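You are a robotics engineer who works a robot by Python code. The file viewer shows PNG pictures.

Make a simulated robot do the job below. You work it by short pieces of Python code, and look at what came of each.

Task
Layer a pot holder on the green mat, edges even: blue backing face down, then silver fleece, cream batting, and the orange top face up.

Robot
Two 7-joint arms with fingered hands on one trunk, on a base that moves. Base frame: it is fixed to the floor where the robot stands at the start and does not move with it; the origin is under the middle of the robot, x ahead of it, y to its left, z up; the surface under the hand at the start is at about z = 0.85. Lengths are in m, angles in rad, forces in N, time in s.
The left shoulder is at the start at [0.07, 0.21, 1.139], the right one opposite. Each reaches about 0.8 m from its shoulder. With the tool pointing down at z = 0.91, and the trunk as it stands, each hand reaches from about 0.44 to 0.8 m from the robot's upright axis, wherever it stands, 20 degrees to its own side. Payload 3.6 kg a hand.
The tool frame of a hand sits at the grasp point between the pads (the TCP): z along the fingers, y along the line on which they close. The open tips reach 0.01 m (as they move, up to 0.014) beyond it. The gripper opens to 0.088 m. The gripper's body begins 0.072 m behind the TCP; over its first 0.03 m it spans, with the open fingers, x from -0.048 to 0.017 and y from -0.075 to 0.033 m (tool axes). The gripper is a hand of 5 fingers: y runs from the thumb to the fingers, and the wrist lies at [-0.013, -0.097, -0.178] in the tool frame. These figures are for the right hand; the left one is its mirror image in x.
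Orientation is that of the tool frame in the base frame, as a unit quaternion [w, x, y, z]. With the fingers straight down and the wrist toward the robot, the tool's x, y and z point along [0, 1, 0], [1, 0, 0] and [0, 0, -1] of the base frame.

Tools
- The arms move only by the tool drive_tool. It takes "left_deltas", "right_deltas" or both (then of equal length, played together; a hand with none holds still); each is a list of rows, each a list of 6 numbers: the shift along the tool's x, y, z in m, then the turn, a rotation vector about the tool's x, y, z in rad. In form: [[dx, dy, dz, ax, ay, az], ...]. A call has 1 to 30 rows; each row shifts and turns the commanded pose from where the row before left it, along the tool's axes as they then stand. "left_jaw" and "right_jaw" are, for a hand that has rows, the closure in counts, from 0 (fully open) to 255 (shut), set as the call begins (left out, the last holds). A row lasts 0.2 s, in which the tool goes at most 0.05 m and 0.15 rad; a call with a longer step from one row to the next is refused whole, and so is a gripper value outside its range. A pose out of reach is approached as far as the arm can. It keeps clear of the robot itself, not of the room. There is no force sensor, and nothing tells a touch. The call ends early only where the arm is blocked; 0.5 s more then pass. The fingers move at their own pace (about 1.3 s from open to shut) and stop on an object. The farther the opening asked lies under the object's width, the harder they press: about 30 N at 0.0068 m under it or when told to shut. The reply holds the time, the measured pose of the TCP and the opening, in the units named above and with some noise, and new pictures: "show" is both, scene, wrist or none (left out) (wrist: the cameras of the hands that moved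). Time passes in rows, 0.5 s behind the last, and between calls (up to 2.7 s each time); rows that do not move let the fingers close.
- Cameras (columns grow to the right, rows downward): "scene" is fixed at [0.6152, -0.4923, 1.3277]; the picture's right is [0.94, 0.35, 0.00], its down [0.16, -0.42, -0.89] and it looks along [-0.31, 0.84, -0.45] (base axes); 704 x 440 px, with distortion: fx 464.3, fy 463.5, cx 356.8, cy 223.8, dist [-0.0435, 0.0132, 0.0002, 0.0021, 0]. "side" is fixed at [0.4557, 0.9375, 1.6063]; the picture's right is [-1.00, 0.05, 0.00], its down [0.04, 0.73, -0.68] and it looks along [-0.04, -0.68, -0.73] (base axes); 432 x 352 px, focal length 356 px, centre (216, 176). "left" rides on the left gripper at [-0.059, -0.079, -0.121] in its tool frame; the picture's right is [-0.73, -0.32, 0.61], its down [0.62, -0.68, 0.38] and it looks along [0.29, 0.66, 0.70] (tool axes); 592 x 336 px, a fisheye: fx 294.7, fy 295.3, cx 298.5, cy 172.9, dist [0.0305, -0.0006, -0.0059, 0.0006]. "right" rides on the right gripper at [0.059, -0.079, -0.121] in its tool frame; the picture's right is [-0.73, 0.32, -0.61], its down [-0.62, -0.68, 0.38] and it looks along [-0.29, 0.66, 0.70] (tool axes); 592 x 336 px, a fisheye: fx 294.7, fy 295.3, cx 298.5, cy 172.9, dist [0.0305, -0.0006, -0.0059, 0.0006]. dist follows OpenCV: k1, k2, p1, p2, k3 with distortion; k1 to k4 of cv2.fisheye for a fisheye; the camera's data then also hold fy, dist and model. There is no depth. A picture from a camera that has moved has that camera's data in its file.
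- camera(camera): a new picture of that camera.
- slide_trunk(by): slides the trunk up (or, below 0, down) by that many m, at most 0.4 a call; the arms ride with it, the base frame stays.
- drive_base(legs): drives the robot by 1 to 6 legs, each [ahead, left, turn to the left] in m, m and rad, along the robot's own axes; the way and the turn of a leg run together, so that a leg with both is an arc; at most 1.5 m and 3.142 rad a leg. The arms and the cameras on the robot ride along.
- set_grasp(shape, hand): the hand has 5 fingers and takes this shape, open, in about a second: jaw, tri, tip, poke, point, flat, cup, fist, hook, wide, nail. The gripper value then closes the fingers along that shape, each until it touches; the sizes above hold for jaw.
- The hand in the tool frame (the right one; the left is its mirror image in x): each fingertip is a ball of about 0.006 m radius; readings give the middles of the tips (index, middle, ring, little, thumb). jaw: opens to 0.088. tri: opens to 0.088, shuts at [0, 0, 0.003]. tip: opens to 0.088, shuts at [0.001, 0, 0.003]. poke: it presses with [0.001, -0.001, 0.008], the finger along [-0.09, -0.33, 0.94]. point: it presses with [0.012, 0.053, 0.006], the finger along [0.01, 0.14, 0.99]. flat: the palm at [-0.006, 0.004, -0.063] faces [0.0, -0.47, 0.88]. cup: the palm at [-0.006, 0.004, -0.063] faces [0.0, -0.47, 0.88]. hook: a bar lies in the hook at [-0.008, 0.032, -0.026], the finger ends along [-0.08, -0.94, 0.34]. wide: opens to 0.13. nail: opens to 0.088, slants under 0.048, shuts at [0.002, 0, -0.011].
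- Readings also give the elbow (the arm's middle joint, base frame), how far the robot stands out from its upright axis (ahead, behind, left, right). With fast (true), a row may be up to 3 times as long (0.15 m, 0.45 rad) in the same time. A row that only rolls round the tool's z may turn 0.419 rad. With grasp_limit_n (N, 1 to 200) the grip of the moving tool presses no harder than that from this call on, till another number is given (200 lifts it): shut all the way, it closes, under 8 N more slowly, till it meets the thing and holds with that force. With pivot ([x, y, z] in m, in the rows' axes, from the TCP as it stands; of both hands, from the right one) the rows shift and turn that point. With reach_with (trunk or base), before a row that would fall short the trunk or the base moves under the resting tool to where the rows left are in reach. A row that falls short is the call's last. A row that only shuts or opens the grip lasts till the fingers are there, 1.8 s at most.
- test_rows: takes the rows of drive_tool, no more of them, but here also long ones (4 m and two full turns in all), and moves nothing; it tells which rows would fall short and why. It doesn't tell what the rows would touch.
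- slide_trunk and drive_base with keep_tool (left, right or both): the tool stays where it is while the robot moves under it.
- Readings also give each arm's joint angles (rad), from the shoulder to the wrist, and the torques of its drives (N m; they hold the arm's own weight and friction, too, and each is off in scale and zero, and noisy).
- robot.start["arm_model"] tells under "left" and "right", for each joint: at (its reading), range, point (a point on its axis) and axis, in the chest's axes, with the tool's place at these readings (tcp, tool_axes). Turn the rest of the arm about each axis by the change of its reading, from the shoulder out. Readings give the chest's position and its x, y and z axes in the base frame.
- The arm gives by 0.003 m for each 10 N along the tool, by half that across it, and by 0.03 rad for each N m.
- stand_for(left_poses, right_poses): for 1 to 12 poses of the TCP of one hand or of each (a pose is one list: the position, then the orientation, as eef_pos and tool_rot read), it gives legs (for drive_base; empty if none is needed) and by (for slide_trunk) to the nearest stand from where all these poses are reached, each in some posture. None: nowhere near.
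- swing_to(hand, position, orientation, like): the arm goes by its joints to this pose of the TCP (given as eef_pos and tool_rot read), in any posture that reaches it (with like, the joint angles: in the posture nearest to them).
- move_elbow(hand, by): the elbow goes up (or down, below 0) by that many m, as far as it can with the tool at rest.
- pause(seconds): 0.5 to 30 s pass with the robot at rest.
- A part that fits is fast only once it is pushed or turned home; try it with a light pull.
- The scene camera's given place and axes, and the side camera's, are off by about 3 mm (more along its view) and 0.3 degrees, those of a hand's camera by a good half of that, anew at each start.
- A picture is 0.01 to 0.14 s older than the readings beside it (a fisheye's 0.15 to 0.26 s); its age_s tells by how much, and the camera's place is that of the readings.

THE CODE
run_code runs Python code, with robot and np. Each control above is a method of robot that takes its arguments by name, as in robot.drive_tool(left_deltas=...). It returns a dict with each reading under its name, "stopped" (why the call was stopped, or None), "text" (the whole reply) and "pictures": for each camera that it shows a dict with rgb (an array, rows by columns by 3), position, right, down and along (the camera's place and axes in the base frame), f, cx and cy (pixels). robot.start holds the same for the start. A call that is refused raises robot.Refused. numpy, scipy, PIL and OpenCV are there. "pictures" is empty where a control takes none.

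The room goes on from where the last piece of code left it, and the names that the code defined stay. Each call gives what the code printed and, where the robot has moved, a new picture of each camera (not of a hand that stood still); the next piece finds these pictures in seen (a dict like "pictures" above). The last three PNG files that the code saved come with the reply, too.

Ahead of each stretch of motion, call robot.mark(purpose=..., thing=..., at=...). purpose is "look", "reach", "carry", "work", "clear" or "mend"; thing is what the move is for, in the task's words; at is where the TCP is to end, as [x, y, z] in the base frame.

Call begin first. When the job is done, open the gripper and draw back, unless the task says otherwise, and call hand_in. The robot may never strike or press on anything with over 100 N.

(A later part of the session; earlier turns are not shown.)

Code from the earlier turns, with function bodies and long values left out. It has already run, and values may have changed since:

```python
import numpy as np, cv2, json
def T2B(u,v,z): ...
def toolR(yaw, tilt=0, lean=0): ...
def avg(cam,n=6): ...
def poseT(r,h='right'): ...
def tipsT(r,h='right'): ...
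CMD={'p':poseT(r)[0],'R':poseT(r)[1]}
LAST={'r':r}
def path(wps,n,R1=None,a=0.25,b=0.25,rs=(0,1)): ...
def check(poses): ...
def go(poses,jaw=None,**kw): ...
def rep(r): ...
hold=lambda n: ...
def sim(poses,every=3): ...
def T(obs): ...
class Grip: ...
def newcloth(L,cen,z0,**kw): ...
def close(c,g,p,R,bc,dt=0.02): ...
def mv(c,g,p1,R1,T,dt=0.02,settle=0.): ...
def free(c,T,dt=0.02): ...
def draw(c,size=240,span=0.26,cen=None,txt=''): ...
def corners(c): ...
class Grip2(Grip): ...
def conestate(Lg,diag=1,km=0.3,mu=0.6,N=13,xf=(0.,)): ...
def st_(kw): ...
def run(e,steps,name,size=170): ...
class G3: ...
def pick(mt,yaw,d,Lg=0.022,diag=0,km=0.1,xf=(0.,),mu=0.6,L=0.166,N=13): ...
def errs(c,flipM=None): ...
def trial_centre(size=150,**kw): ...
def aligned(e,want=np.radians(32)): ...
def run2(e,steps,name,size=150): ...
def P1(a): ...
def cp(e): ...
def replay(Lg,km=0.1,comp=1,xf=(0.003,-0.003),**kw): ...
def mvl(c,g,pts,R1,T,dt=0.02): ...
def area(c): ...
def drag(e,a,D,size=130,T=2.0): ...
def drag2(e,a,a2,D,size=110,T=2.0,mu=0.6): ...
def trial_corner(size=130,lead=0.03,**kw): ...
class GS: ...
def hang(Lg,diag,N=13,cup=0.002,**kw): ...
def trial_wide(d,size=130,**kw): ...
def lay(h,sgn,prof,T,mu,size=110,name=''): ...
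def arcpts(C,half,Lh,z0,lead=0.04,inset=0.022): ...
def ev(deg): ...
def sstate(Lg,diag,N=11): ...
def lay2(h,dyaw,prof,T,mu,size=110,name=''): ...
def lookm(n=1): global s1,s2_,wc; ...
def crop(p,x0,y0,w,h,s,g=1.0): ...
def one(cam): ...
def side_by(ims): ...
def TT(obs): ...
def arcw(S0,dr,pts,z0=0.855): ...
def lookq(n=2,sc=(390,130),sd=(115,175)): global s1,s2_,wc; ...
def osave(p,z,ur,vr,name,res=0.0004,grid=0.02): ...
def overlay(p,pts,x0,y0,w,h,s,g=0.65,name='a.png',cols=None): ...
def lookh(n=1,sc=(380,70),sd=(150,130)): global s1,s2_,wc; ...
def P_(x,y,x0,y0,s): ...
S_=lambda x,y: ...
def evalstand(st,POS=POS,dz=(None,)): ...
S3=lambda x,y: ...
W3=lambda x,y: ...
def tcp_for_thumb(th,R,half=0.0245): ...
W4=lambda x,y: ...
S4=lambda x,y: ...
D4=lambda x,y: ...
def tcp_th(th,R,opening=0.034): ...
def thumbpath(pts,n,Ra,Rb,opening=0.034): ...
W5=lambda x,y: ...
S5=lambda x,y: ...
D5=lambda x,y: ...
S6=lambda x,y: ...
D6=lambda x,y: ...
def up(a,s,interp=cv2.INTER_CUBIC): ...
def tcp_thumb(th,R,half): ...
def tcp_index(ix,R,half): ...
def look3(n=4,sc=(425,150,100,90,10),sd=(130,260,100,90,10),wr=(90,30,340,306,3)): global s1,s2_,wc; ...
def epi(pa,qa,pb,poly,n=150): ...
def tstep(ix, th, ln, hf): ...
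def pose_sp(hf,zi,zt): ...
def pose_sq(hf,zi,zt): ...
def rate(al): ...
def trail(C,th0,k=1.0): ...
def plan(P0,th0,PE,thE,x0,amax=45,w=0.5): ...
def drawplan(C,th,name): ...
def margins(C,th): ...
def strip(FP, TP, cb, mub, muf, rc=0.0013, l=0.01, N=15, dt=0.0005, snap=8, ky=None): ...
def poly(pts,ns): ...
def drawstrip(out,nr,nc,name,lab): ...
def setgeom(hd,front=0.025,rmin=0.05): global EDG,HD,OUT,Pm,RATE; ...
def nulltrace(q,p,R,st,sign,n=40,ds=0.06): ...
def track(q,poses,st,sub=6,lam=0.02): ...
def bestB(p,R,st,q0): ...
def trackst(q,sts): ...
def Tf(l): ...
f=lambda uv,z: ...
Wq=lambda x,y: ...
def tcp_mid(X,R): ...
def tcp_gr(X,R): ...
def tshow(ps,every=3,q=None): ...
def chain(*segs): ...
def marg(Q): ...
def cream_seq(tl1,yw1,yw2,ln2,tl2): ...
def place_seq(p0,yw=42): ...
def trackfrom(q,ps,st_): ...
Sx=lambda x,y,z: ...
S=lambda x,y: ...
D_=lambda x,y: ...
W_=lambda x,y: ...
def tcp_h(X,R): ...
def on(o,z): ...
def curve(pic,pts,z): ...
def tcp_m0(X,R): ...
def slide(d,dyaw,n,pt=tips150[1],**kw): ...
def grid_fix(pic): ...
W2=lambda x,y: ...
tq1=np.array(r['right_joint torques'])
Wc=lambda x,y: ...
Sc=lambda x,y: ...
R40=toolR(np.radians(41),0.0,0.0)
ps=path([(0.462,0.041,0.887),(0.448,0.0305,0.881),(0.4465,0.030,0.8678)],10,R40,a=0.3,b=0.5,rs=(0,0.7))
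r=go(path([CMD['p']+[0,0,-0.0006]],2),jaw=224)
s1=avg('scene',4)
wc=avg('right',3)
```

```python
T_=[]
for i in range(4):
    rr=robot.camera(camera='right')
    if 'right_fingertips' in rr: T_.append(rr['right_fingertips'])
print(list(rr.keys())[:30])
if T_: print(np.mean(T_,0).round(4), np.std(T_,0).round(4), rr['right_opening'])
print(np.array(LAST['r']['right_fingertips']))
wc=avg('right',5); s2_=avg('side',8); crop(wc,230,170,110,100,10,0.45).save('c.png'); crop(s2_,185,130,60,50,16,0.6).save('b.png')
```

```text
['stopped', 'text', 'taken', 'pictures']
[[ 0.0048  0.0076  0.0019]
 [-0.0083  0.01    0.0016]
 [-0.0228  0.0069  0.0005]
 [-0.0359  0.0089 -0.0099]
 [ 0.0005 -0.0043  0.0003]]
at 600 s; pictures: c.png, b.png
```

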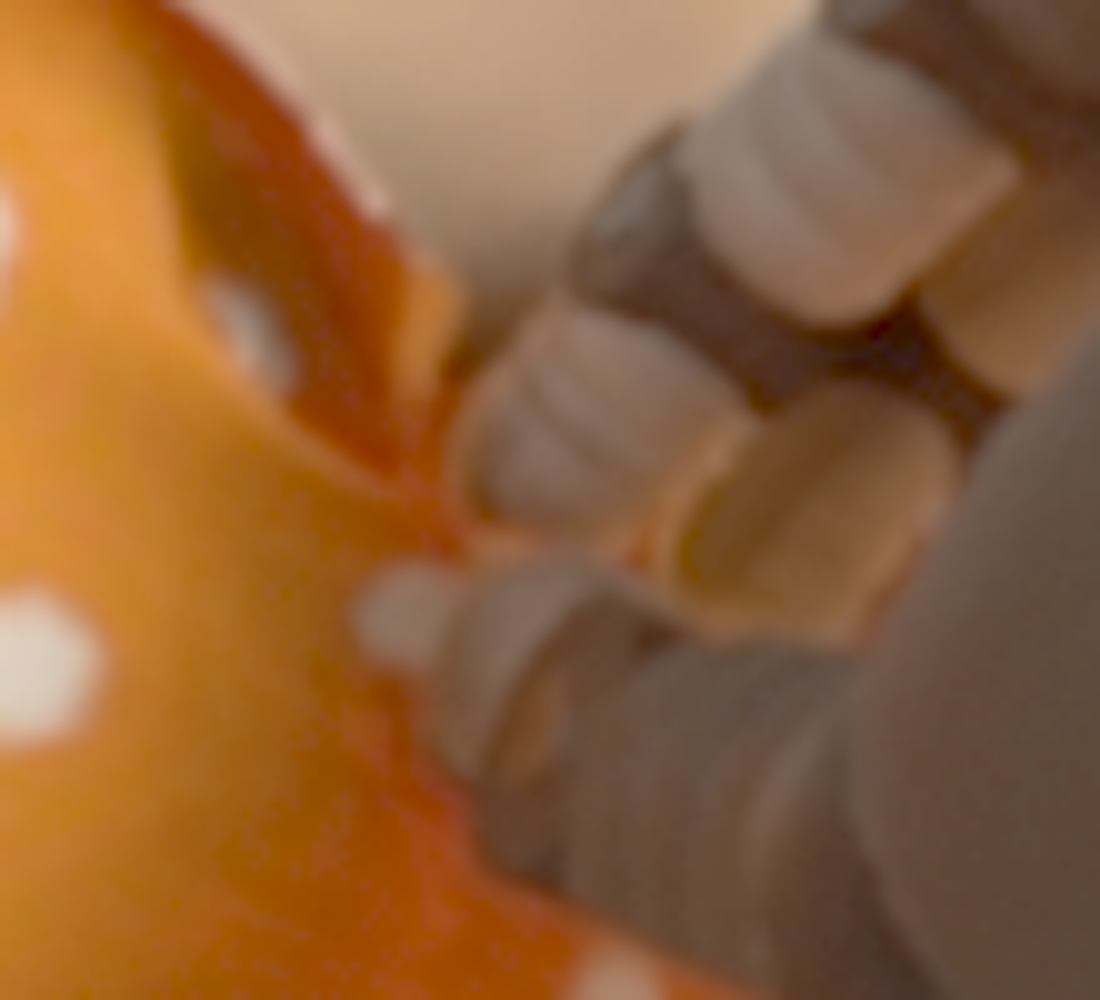

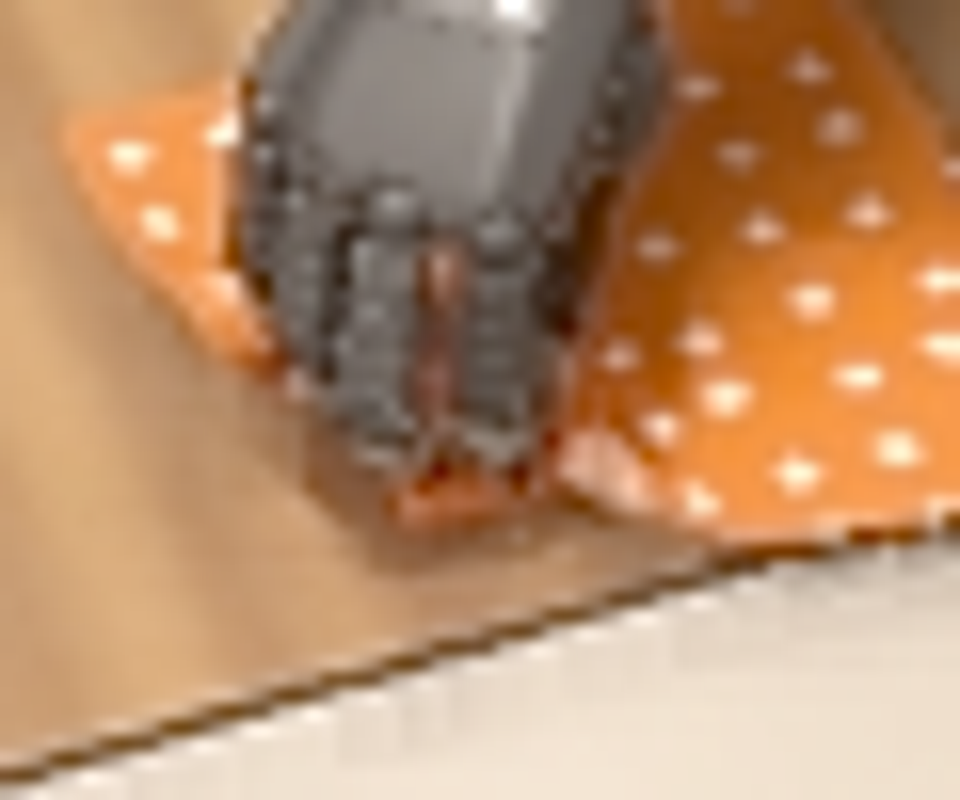

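```python
r=go(path([CMD['p']+[0,0,-0.0008]],2)+[(CMD['p']+[0,0,-0.0008],CMD['R'])]*2,jaw=255,grasp_limit_n=12)
print(np.array(r['right_fingertips']), np.array(r['right_joint torques'])-tq1)
wc=avg('right',2); crop(wc,170,130,220,170,5,0.5).save('a.png')
r=go(path([CMD['p']+[0.002,0.002,0.012]],4))
print(np.array(r['right_fingertips']))
s1=avg('scene',3); wc=avg('right',2); crop(wc,170,130,220,170,5,0.5).save('c.png'); crop(s1,355,250,70,60,15,0.7).save('b.png')
```

```text
t 601.6 stopped None pT [0.4463 0.0309 0.8683] err [-0.0002  0.0009  0.0019] rot err [-0.01   0.001 -0.005] open 0.0043
   q [ 1.368  2.429 -2.236  2.464  0.456 -0.394  0.759] tq [-4.89, 0.85, 2.84, 1.02, -0.1, 0.07, 0.1] elbow [ 0.242 -0.231  1.22 ] chest z 1.1959 {'gift': 0.209, 'st2': 0.202}
    ["right joints allow a turn about the tool's z of: [0.175, -4.363]"]
[[ 0.0044  0.0069  0.0029]
 [-0.011   0.0078  0.0027]
 [-0.0225  0.0036 -0.0001]
 [-0.0361  0.0036 -0.0106]
 [-0.0005 -0.004   0.0003]] [-0.1  -0.19 -0.99  0.1  -0.1  -0.14 -0.03]
t 602.9 stopped None pT [0.4505 0.0325 0.8784] err [0.002  0.0005 0.    ] rot err [-0.008  0.    -0.005] open 0.0042
   q [ 1.325  2.426 -2.176  2.482  0.492 -0.394  0.764] tq [-5.52, 1.48, 4.46, 1.25, -0.04, 0.21, 0.09] elbow [ 0.245 -0.229  1.236] chest z 1.1959 {'gift': 0.207, 'st2': 0.201}
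    ["right joints allow a turn about the tool's z of: [0.0, -4.189]"]
[[ 0.0052  0.0075  0.003 ]
 [-0.0093  0.0075  0.0029]
 [-0.0225  0.0036 -0.0001]
 [-0.0361  0.0036 -0.0106]
 [-0.0005 -0.004   0.0003]]
at 603 s; pictures: scene, right, side, a.png, c.png, b.png
```

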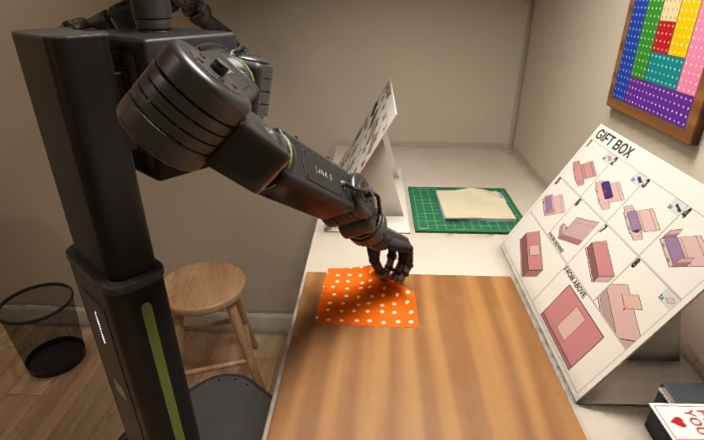

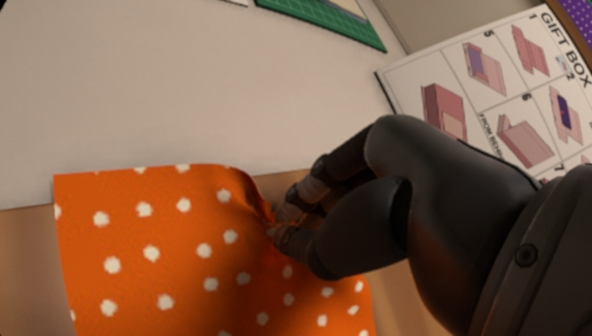

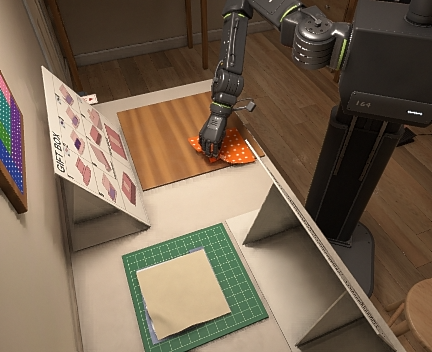

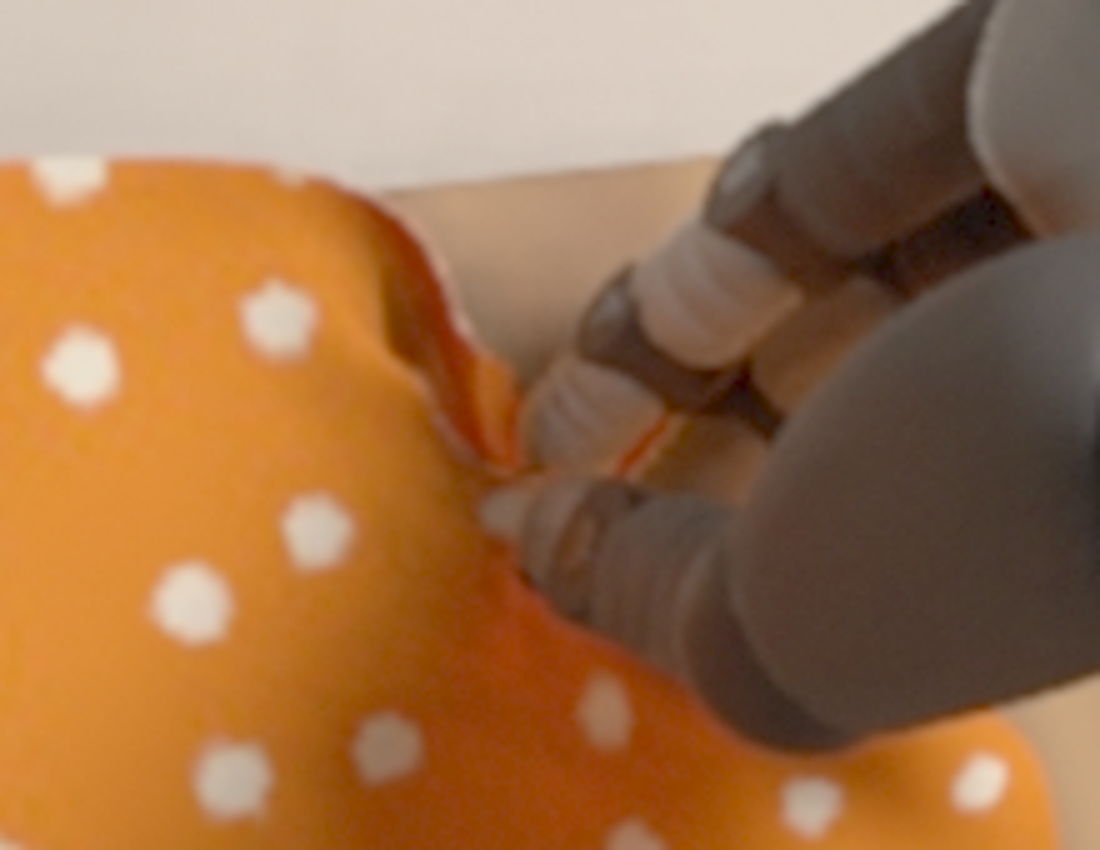

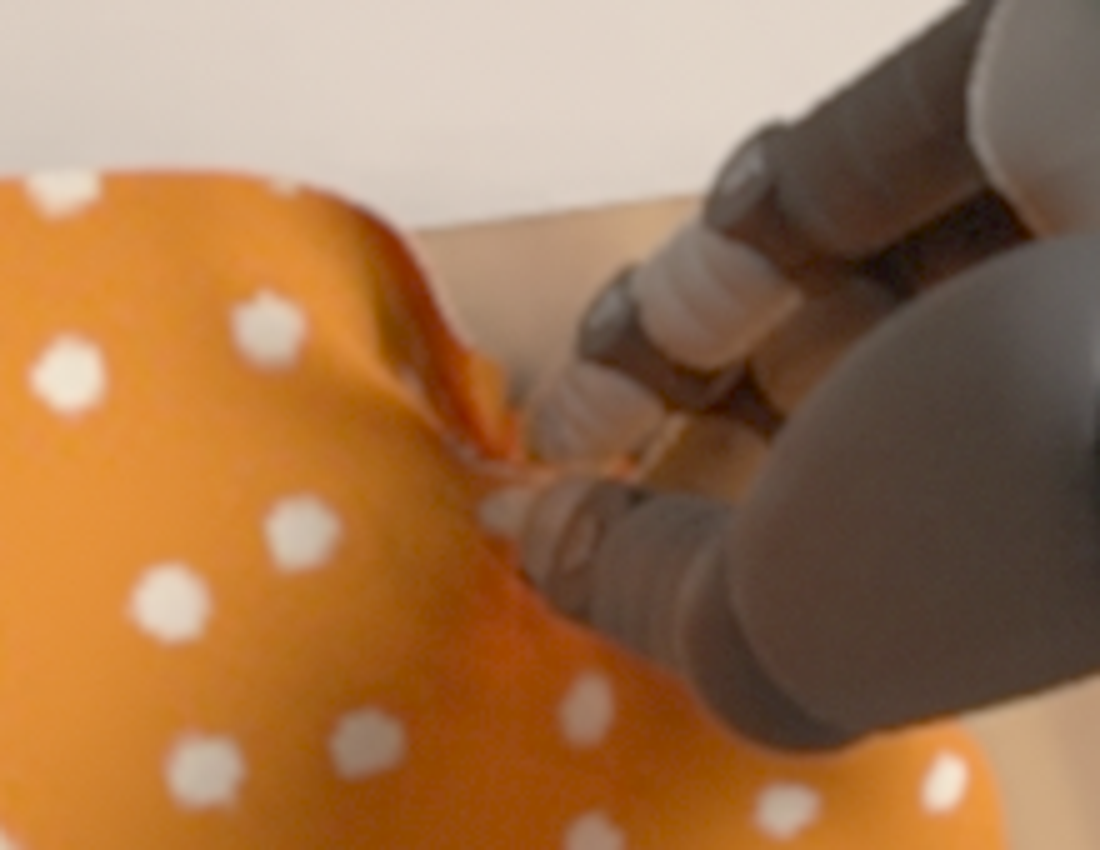

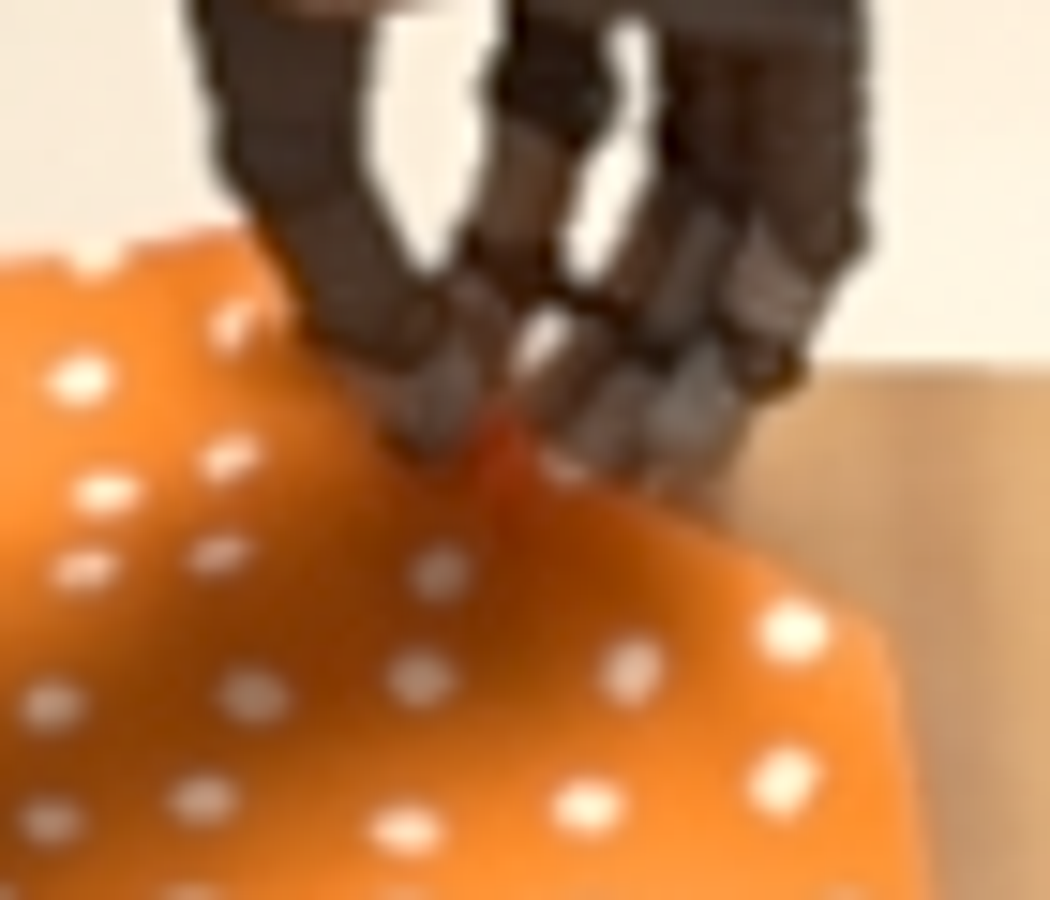

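```python
robot.mark(purpose='carry',thing='orange top',at=T2B(0.705,0.425,0.876).round(3).tolist())
ps=path([(0.465,0.047,0.890),(0.50,0.08,0.893),(0.545,0.125,0.890)],12,toolR(np.radians(41),0,0),a=0.3,b=0.3)
Q=tshow(ps,6)
r=go(ps)
s1=avg('scene',3); s2_=avg('side',4); wc=avg('right',2); crop(wc,0,60,420,276,3,0.6).save('c.png'); crop(s1,330,190,170,130,7,0.75).save('b.png'); crop(s2_,150,120,120,110,9,0.7).save('a.png')
```

```text
[0.496 0.077 0.893] [ 1.36  2.22 -2.02  2.43  0.61 -0.54  0.84] m0.08 g0.165 s0.152
[0.545 0.125 0.89 ] [ 1.43  1.98 -1.98  2.3   0.67 -0.63  0.91] m0.21 g0.118 s0.107
[0.545 0.125 0.89 ] [ 1.43  1.98 -1.98  2.3   0.67 -0.63  0.91] m0.21 g0.118 s0.107
t 606.1 stopped None pT [0.5466 0.125  0.8907] err [0.0016 0.     0.0007] rot err [-0.008  0.    -0.005] open 0.0041
   q [ 1.405  1.983 -1.963  2.306  0.665 -0.627  0.93 ] tq [1.36, 2.11, 5.59, 0.6, -0.21, 0.22, 0.11] elbow [ 0.375 -0.189  1.2  ] chest z 1.1959 {'gift': 0.12, 'st2': 0.107}
    ["right joints allow a turn about the tool's z of: [0.873, -0.349]"]
at 606 s; pictures: scene, right, side, c.png, b.png, a.png
```

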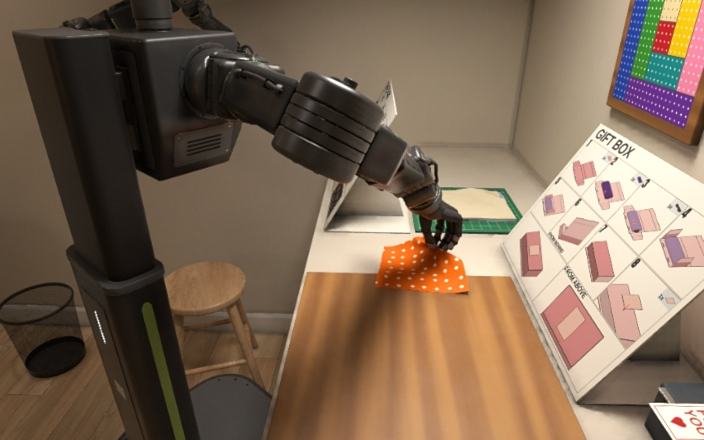

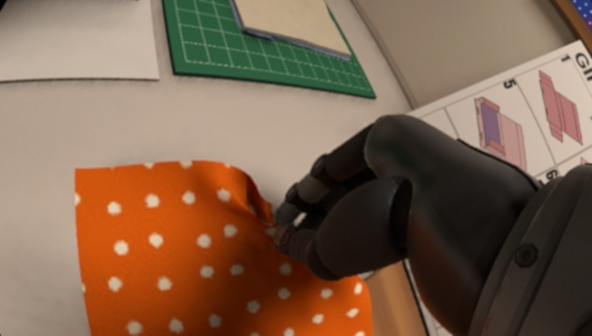

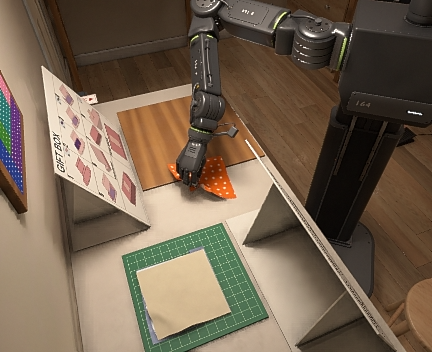

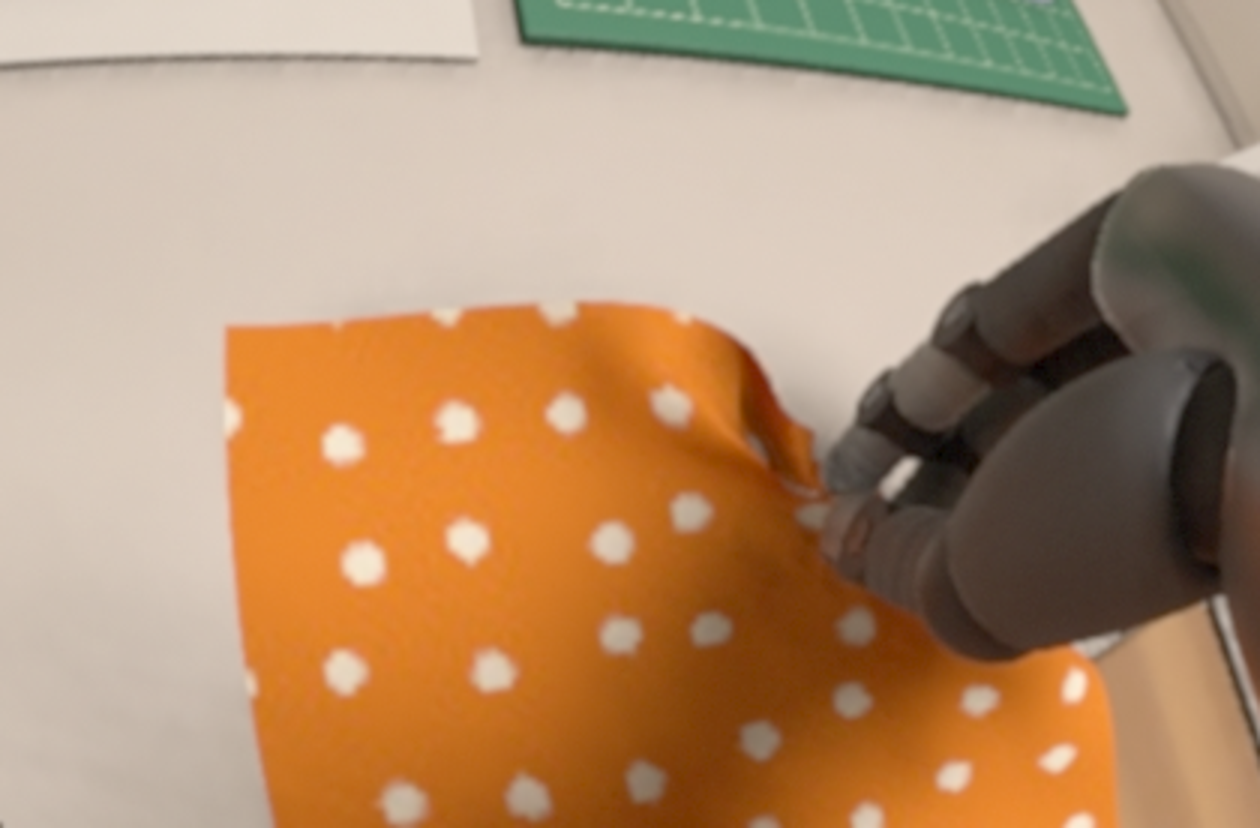

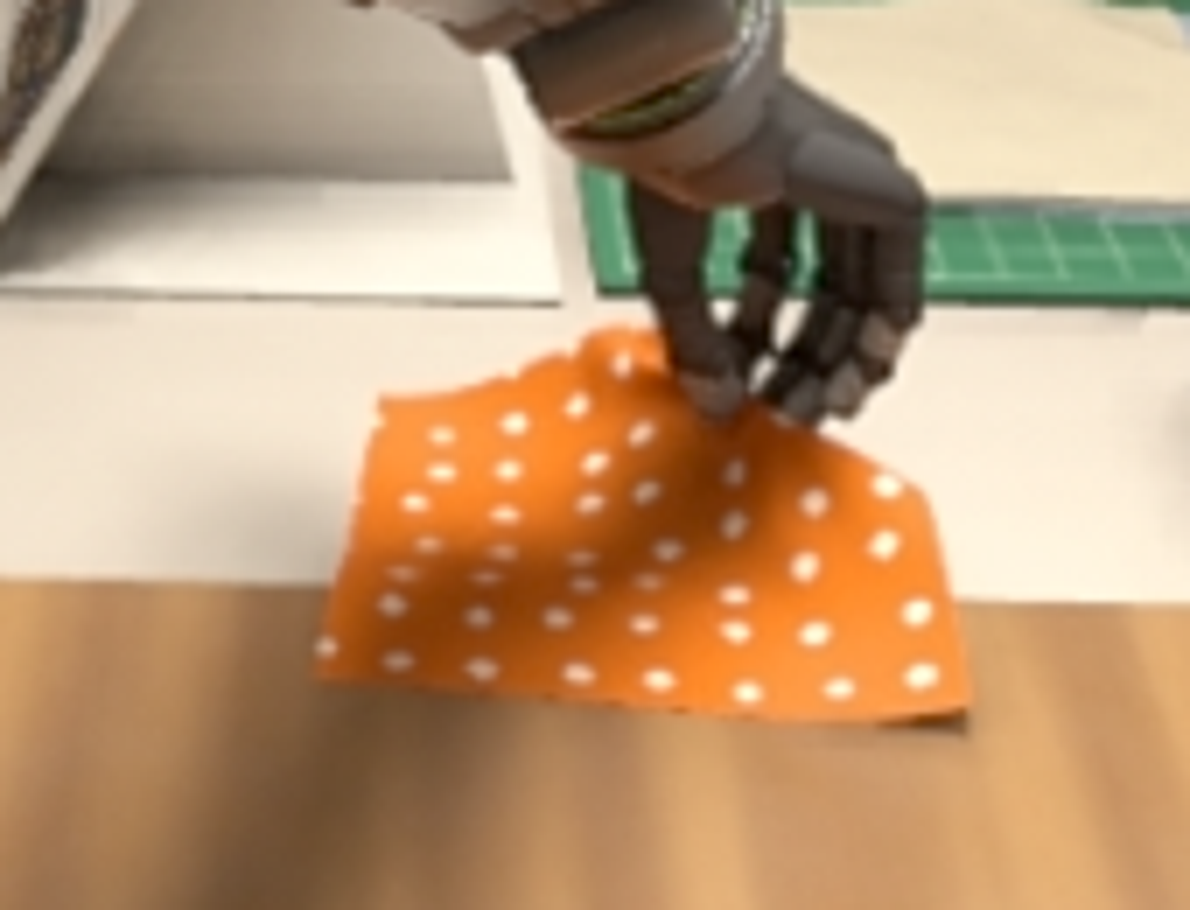

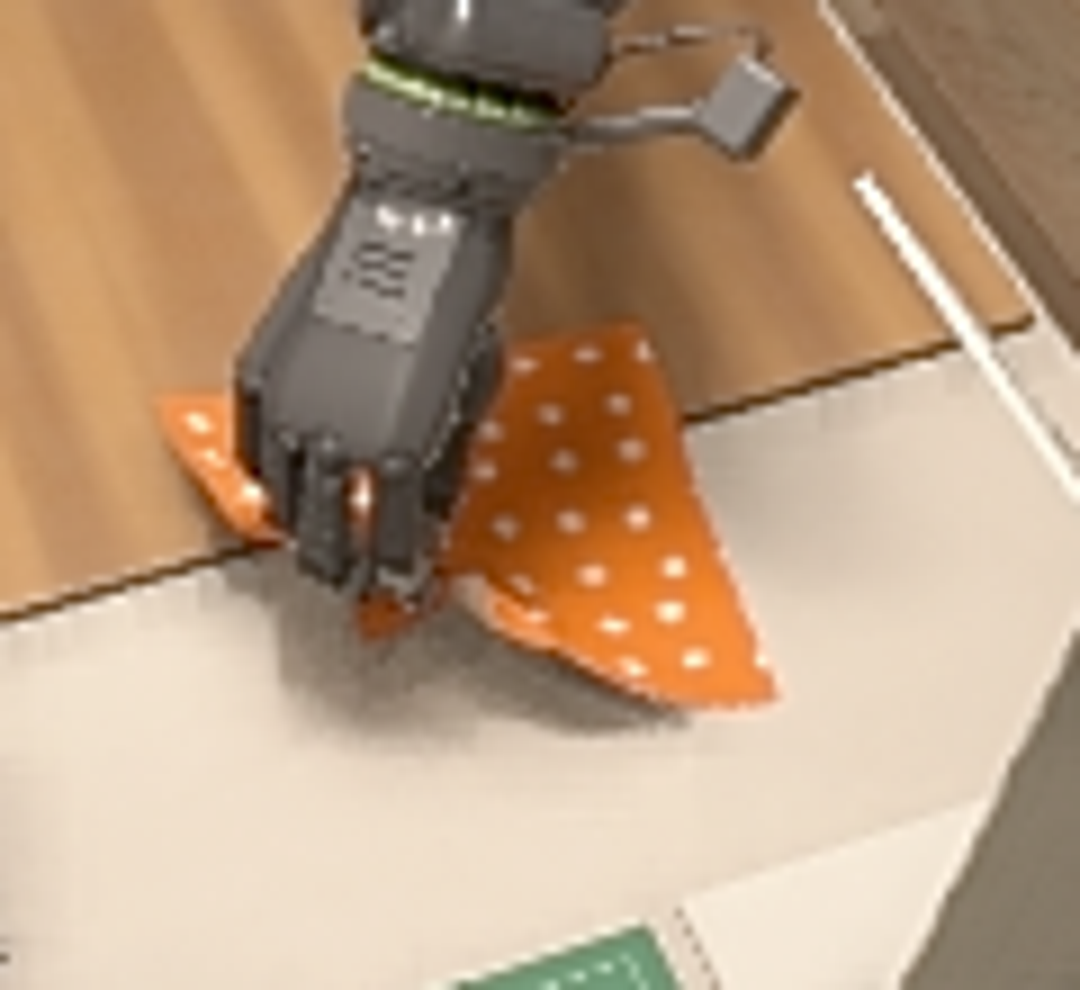

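```python
Sb=lambda x,y:(s1,P_(x,y,330,190,7)); Db=lambda x,y:(s2_,P_(x,y,150,120,9))
A_=Tf([Sb(378,396),Db(780,697)]); D0=Tf([Sb(315,680),Db(640,320)]); C_=Tf([Sb(970,706),Db(158,398)])
pp=poseT(r,'right')[0]
print(A_,D0,C_,pp); print('rel',(A_-pp).round(4),(D0-pp).round(4),(C_-pp).round(4))
print('ang DA',np.degrees(np.arctan2(*(A_-D0)[[1,0]]))-90,'DC',np.degrees(np.arctan2(*(C_-D0)[[1,0]])), np.linalg.norm(A_-D0),np.linalg.norm(C_-D0))
for n_,px in [('tip',(365,640))]:
    for z in (0.865,0.875,0.885): print(n_,on(Db(*px),z))
# the stand's base thickness
print(Tf([Sb(560,297),Db(676,908)]), Tf([Sb(597,287),Db(645,925)]))
```

```text
[0.4519 0.1868 0.8509] [0.4322 0.0254 0.8586] [0.5941 0.0075 0.8659] [0.5466 0.125  0.8907]
rel [-0.0947  0.0618 -0.0398] [-0.1144 -0.0996 -0.0321] [ 0.0475 -0.1175 -0.0248]
ang DA -6.958929422121116 DC -6.309116071933025 0.16278003563090898 0.16305002299907842
tip [0.5635 0.1298 0.865 ]
tip [0.5657 0.1381 0.875 ]
tip [0.568  0.1464 0.885 ]
[0.5113 0.2486 0.8528] [0.5227 0.252  0.8549]
at 606 s; pictures: none, as the robot has not moved
```

```python
ps=path([(0.570,0.153,0.893),(0.590,0.188,0.896)],8,toolR(np.radians(56),0,0.15),a=0.3,b=0.3)
Q=tshow(ps,4)
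print(check(ps)['text'][:60])
r=go(ps)
s1=avg('scene',3); s2_=avg('side',4); wc=avg('right',2); crop(wc,0,60,420,276,3,0.6).save('c.png'); crop(s1,360,170,170,130,7,0.75).save('b.png'); crop(s2_,140,140,120,110,9,0.7).save('a.png')
```

```text
[0.571 0.154 0.893] [ 1.32  1.87 -1.83  2.15  1.02 -0.5   0.62] m0.37 g0.095 s0.105
[0.59  0.188 0.896] [ 1.29  1.75 -1.76  1.98  1.46 -0.46  0.19] m0.53 g0.078 s0.103
[0.59  0.188 0.896] [ 1.29  1.75 -1.76  1.98  1.46 -0.46  0.19] m0.53 g0.078 s0.103
max step 0.014 0.054
every row is in reach
right fingertips at the last pose, as now bent (base frame): [[0.496, 0.378, 0.894], [0.51, 0.373, 0.892], [0.521, 0.365, 0.893], [0.536, 0.363, 0.901], [0.498, 0.366, 0.895]]
every row is in reach
right fingertips at the last pose, as 
t 608.5 stopped None pT [0.5913 0.1895 0.8973] err [0.0013 0.0015 0.0013] rot err [-0.006  0.002 -0.002] open 0.0038
   q [ 1.253  1.745 -1.723  1.984  1.464 -0.456  0.192] tq [5.21, 2.98, 6.97, -0.16, -0.04, 0.31, 0.11] elbow [ 0.435 -0.14   1.199] chest z 1.1963 {'gift': 0.078, 'st2': 0.103}
    ["right joints allow a turn about the tool's z of: [0.0, 0.0]"]
at 609 s; pictures: scene, right, side, c.png, b.png, a.png
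```

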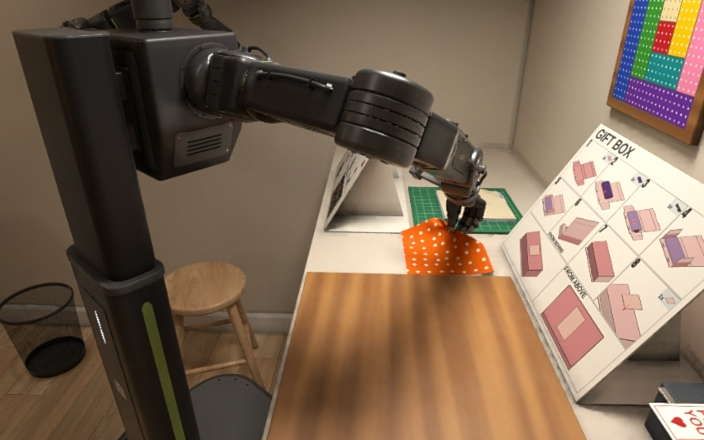

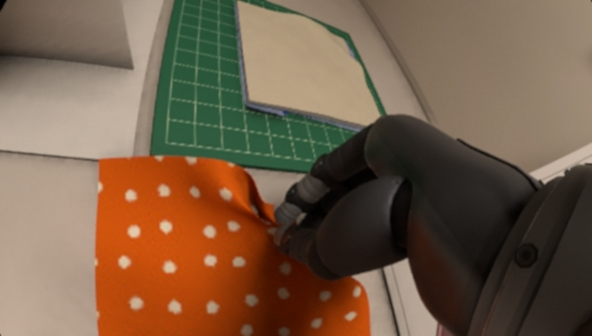

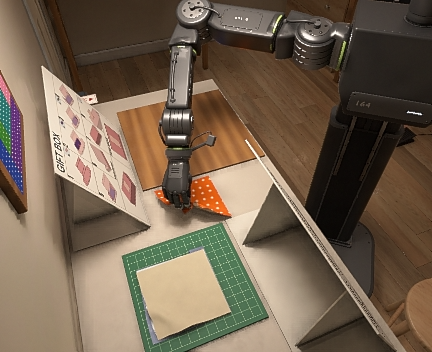

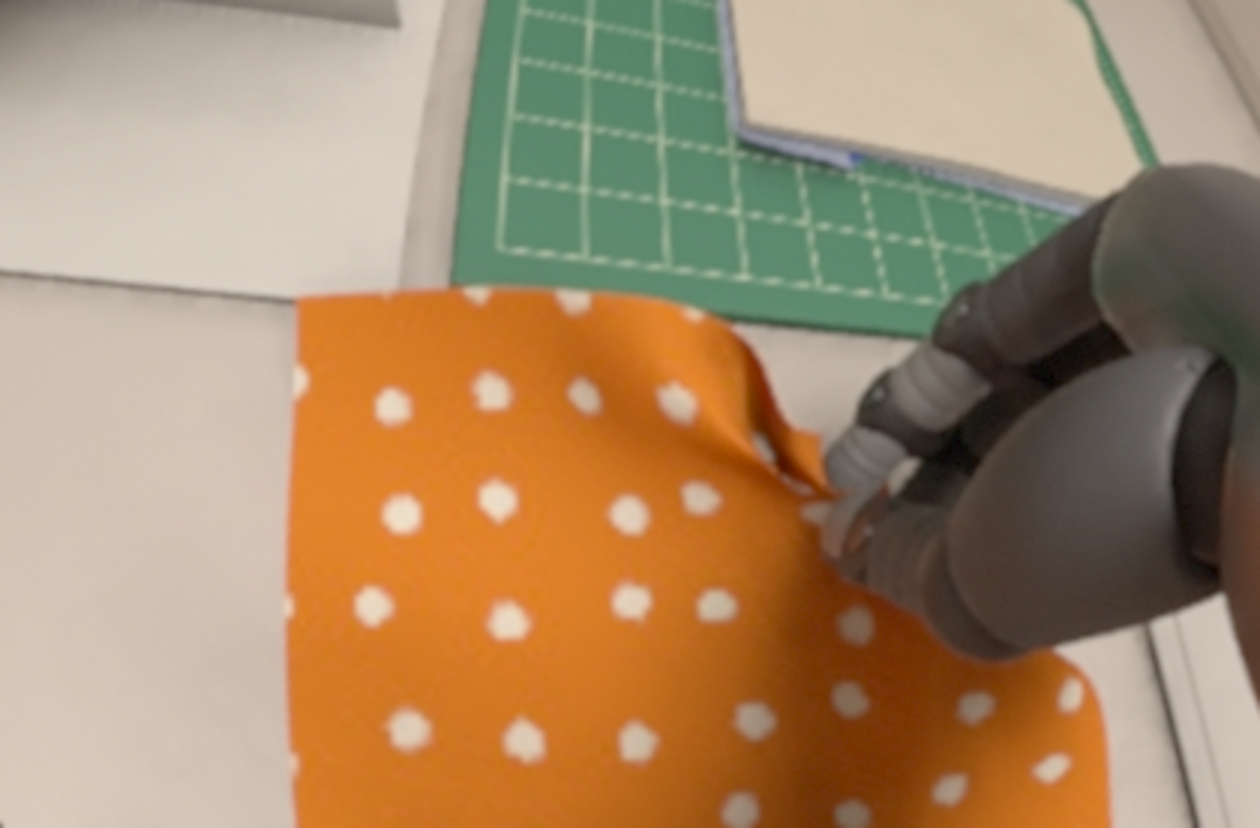

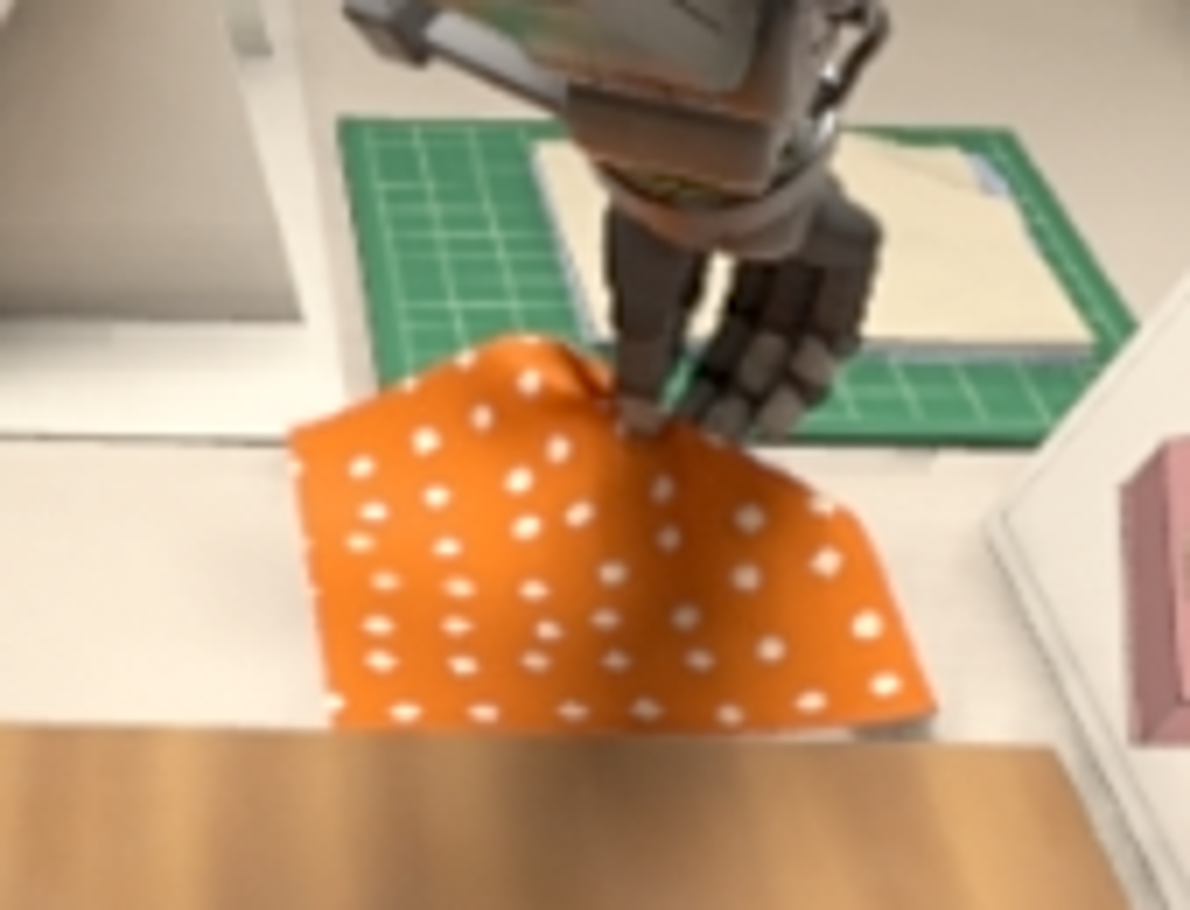

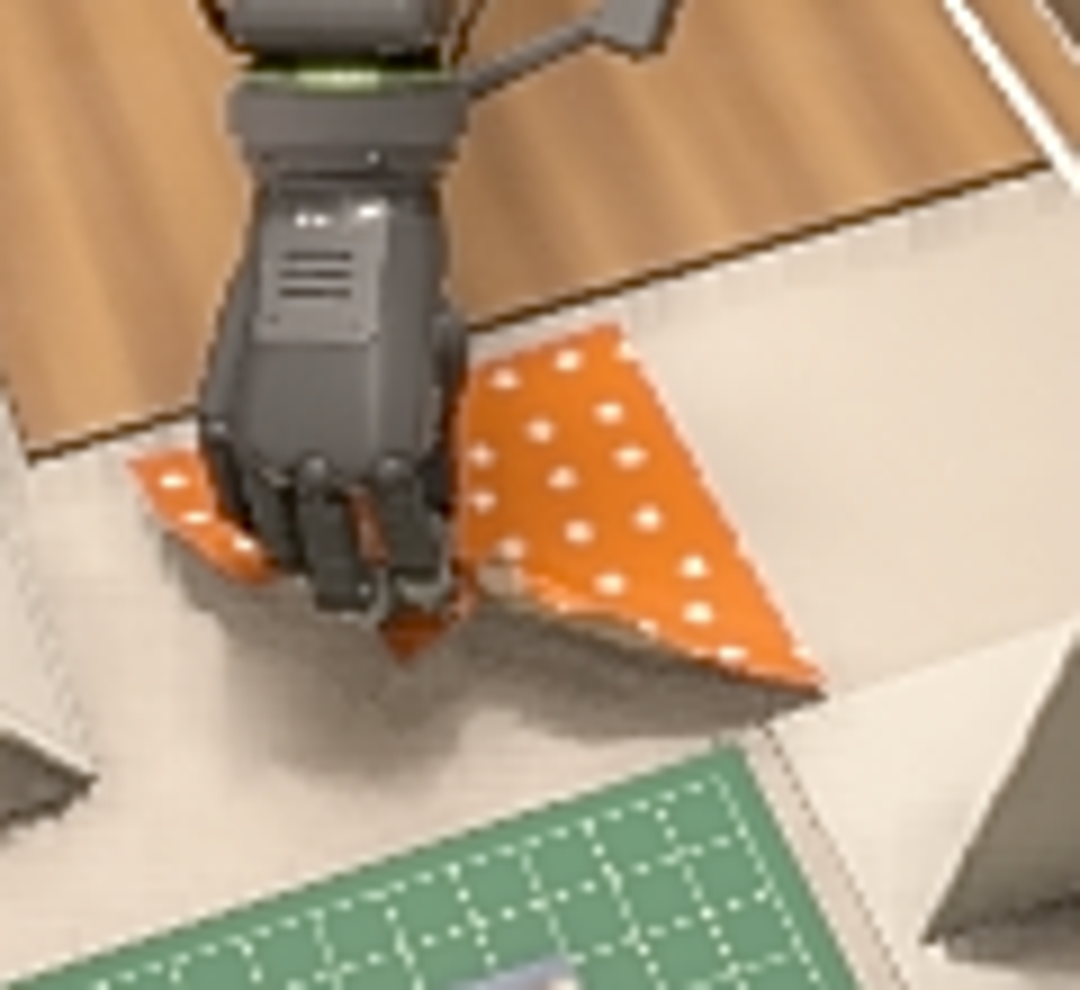

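```python
Sb=lambda x,y:(s1,P_(x,y,360,170,7)); Db=lambda x,y:(s2_,P_(x,y,140,140,9))
A_=Tf([Sb(289,432),Db(826,690)]); D0=Tf([Sb(332,730),Db(618,322)]); C_=Tf([Sb(940,708),Db(127,460)])
pp=poseT(r,'right')[0]
print(A_,D0,C_,pp); print('rel',(A_-pp).round(4),(D0-pp).round(4),(C_-pp).round(4))
print('ang DA',np.degrees(np.arctan2(*(A_-D0)[[1,0]]))-90,'DC',np.degrees(np.arctan2(*(C_-D0)[[1,0]])), np.linalg.norm(A_-D0),np.linalg.norm(C_-D0))
ps=path([(0.611,0.225,0.900),(0.628,0.275,0.903)],9,toolR(np.radians(53),0,0.13),a=0.3,b=0.3)
Q=tshow(ps,3)
print(check(ps)['text'][:60])
```

```text
[0.4914 0.2449 0.8563] [0.4941 0.082  0.8503] [0.657  0.0858 0.8577] [0.5913 0.1895 0.8973]
rel [-0.0999  0.0554 -0.041 ] [-0.0972 -0.1075 -0.047 ] [ 0.0657 -0.1037 -0.0396]
ang DA 0.9495668564358084 DC 1.3363074460374251 0.16303281878198633 0.16311226195476541
[0.603 0.209 0.899] [ 1.27  1.67 -1.7   1.94  1.42 -0.49  0.27] m0.58 g0.068 s0.092
[0.621 0.251 0.902] [ 1.29  1.54 -1.68  1.86  1.33 -0.55  0.4 ] m0.66 g0.066 s0.079
[0.628 0.275 0.903] [ 1.31  1.47 -1.66  1.81  1.29 -0.58  0.47] m0.70 g0.075 s0.077
[0.628 0.275 0.903] [ 1.31  1.47 -1.66  1.81  1.29 -0.58  0.47] m0.70 g0.075 s0.077
max step 0.0152 0.009
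every row is in reach
right fingertips at the last pose, as now bent (base frame): [[0.504, 0.472, 0.902], [0.518, 0.467, 0.901], [0.529, 0.458, 0.901], [0.543, 0.455, 0.909], [0.506, 0.46, 0.903]]
every row is in reach
right fingertips at the last pose, as
at 609 s; pictures: scene, side
```

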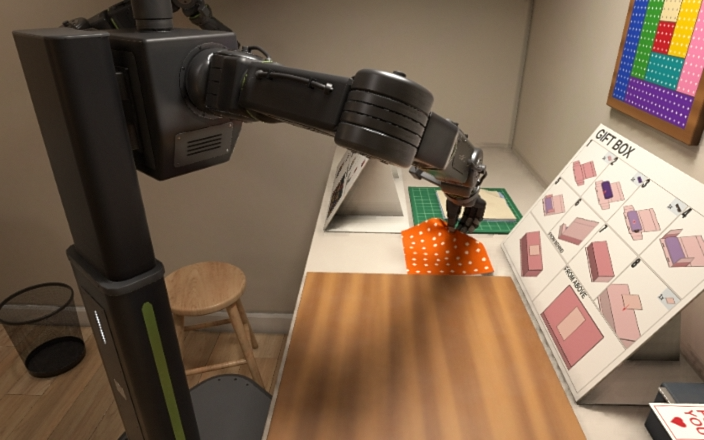

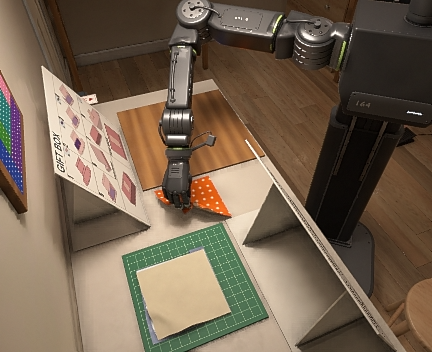

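```python
ps=path([(0.606,0.226,0.901),(0.619,0.275,0.904)],9,toolR(np.radians(50),0,0.13),a=0.3,b=0.3)
Q=tshow(ps,5)
r=go(ps)
s1=avg('scene',3); s2_=avg('side',4); wc=avg('right',2); crop(wc,0,40,420,296,3,0.6).save('c.png'); crop(s1,380,160,150,120,8,0.75).save('b.png'); crop(s2_,130,175,130,120,8,0.7).save('a.png')
```

```text
[0.61  0.237 0.902] [ 1.29  1.6  -1.69  1.92  1.28 -0.54  0.47] m0.59 g0.070 s0.074
[0.619 0.275 0.904] [ 1.3   1.48 -1.67  1.87  1.17 -0.6   0.64] m0.64 g0.082 s0.067
t 610.7 stopped None pT [0.6174 0.2756 0.9051] err [-0.0016  0.0006  0.0011] rot err [-0.003  0.005 -0.007] open 0.0038
   q [ 1.278  1.485 -1.634  1.876  1.176 -0.611  0.627] tq [8.94, 2.52, 7.4, -0.1, -0.13, 0.31, 0.12] elbow [ 0.484 -0.079  1.176] chest z 1.1963 {'gift': 0.083, 'st2': 0.065}
    ["right joints allow a turn about the tool's z of: [1.047, -0.175]"]
at 611 s; pictures: scene, right, side, c.png, b.png, a.png
```

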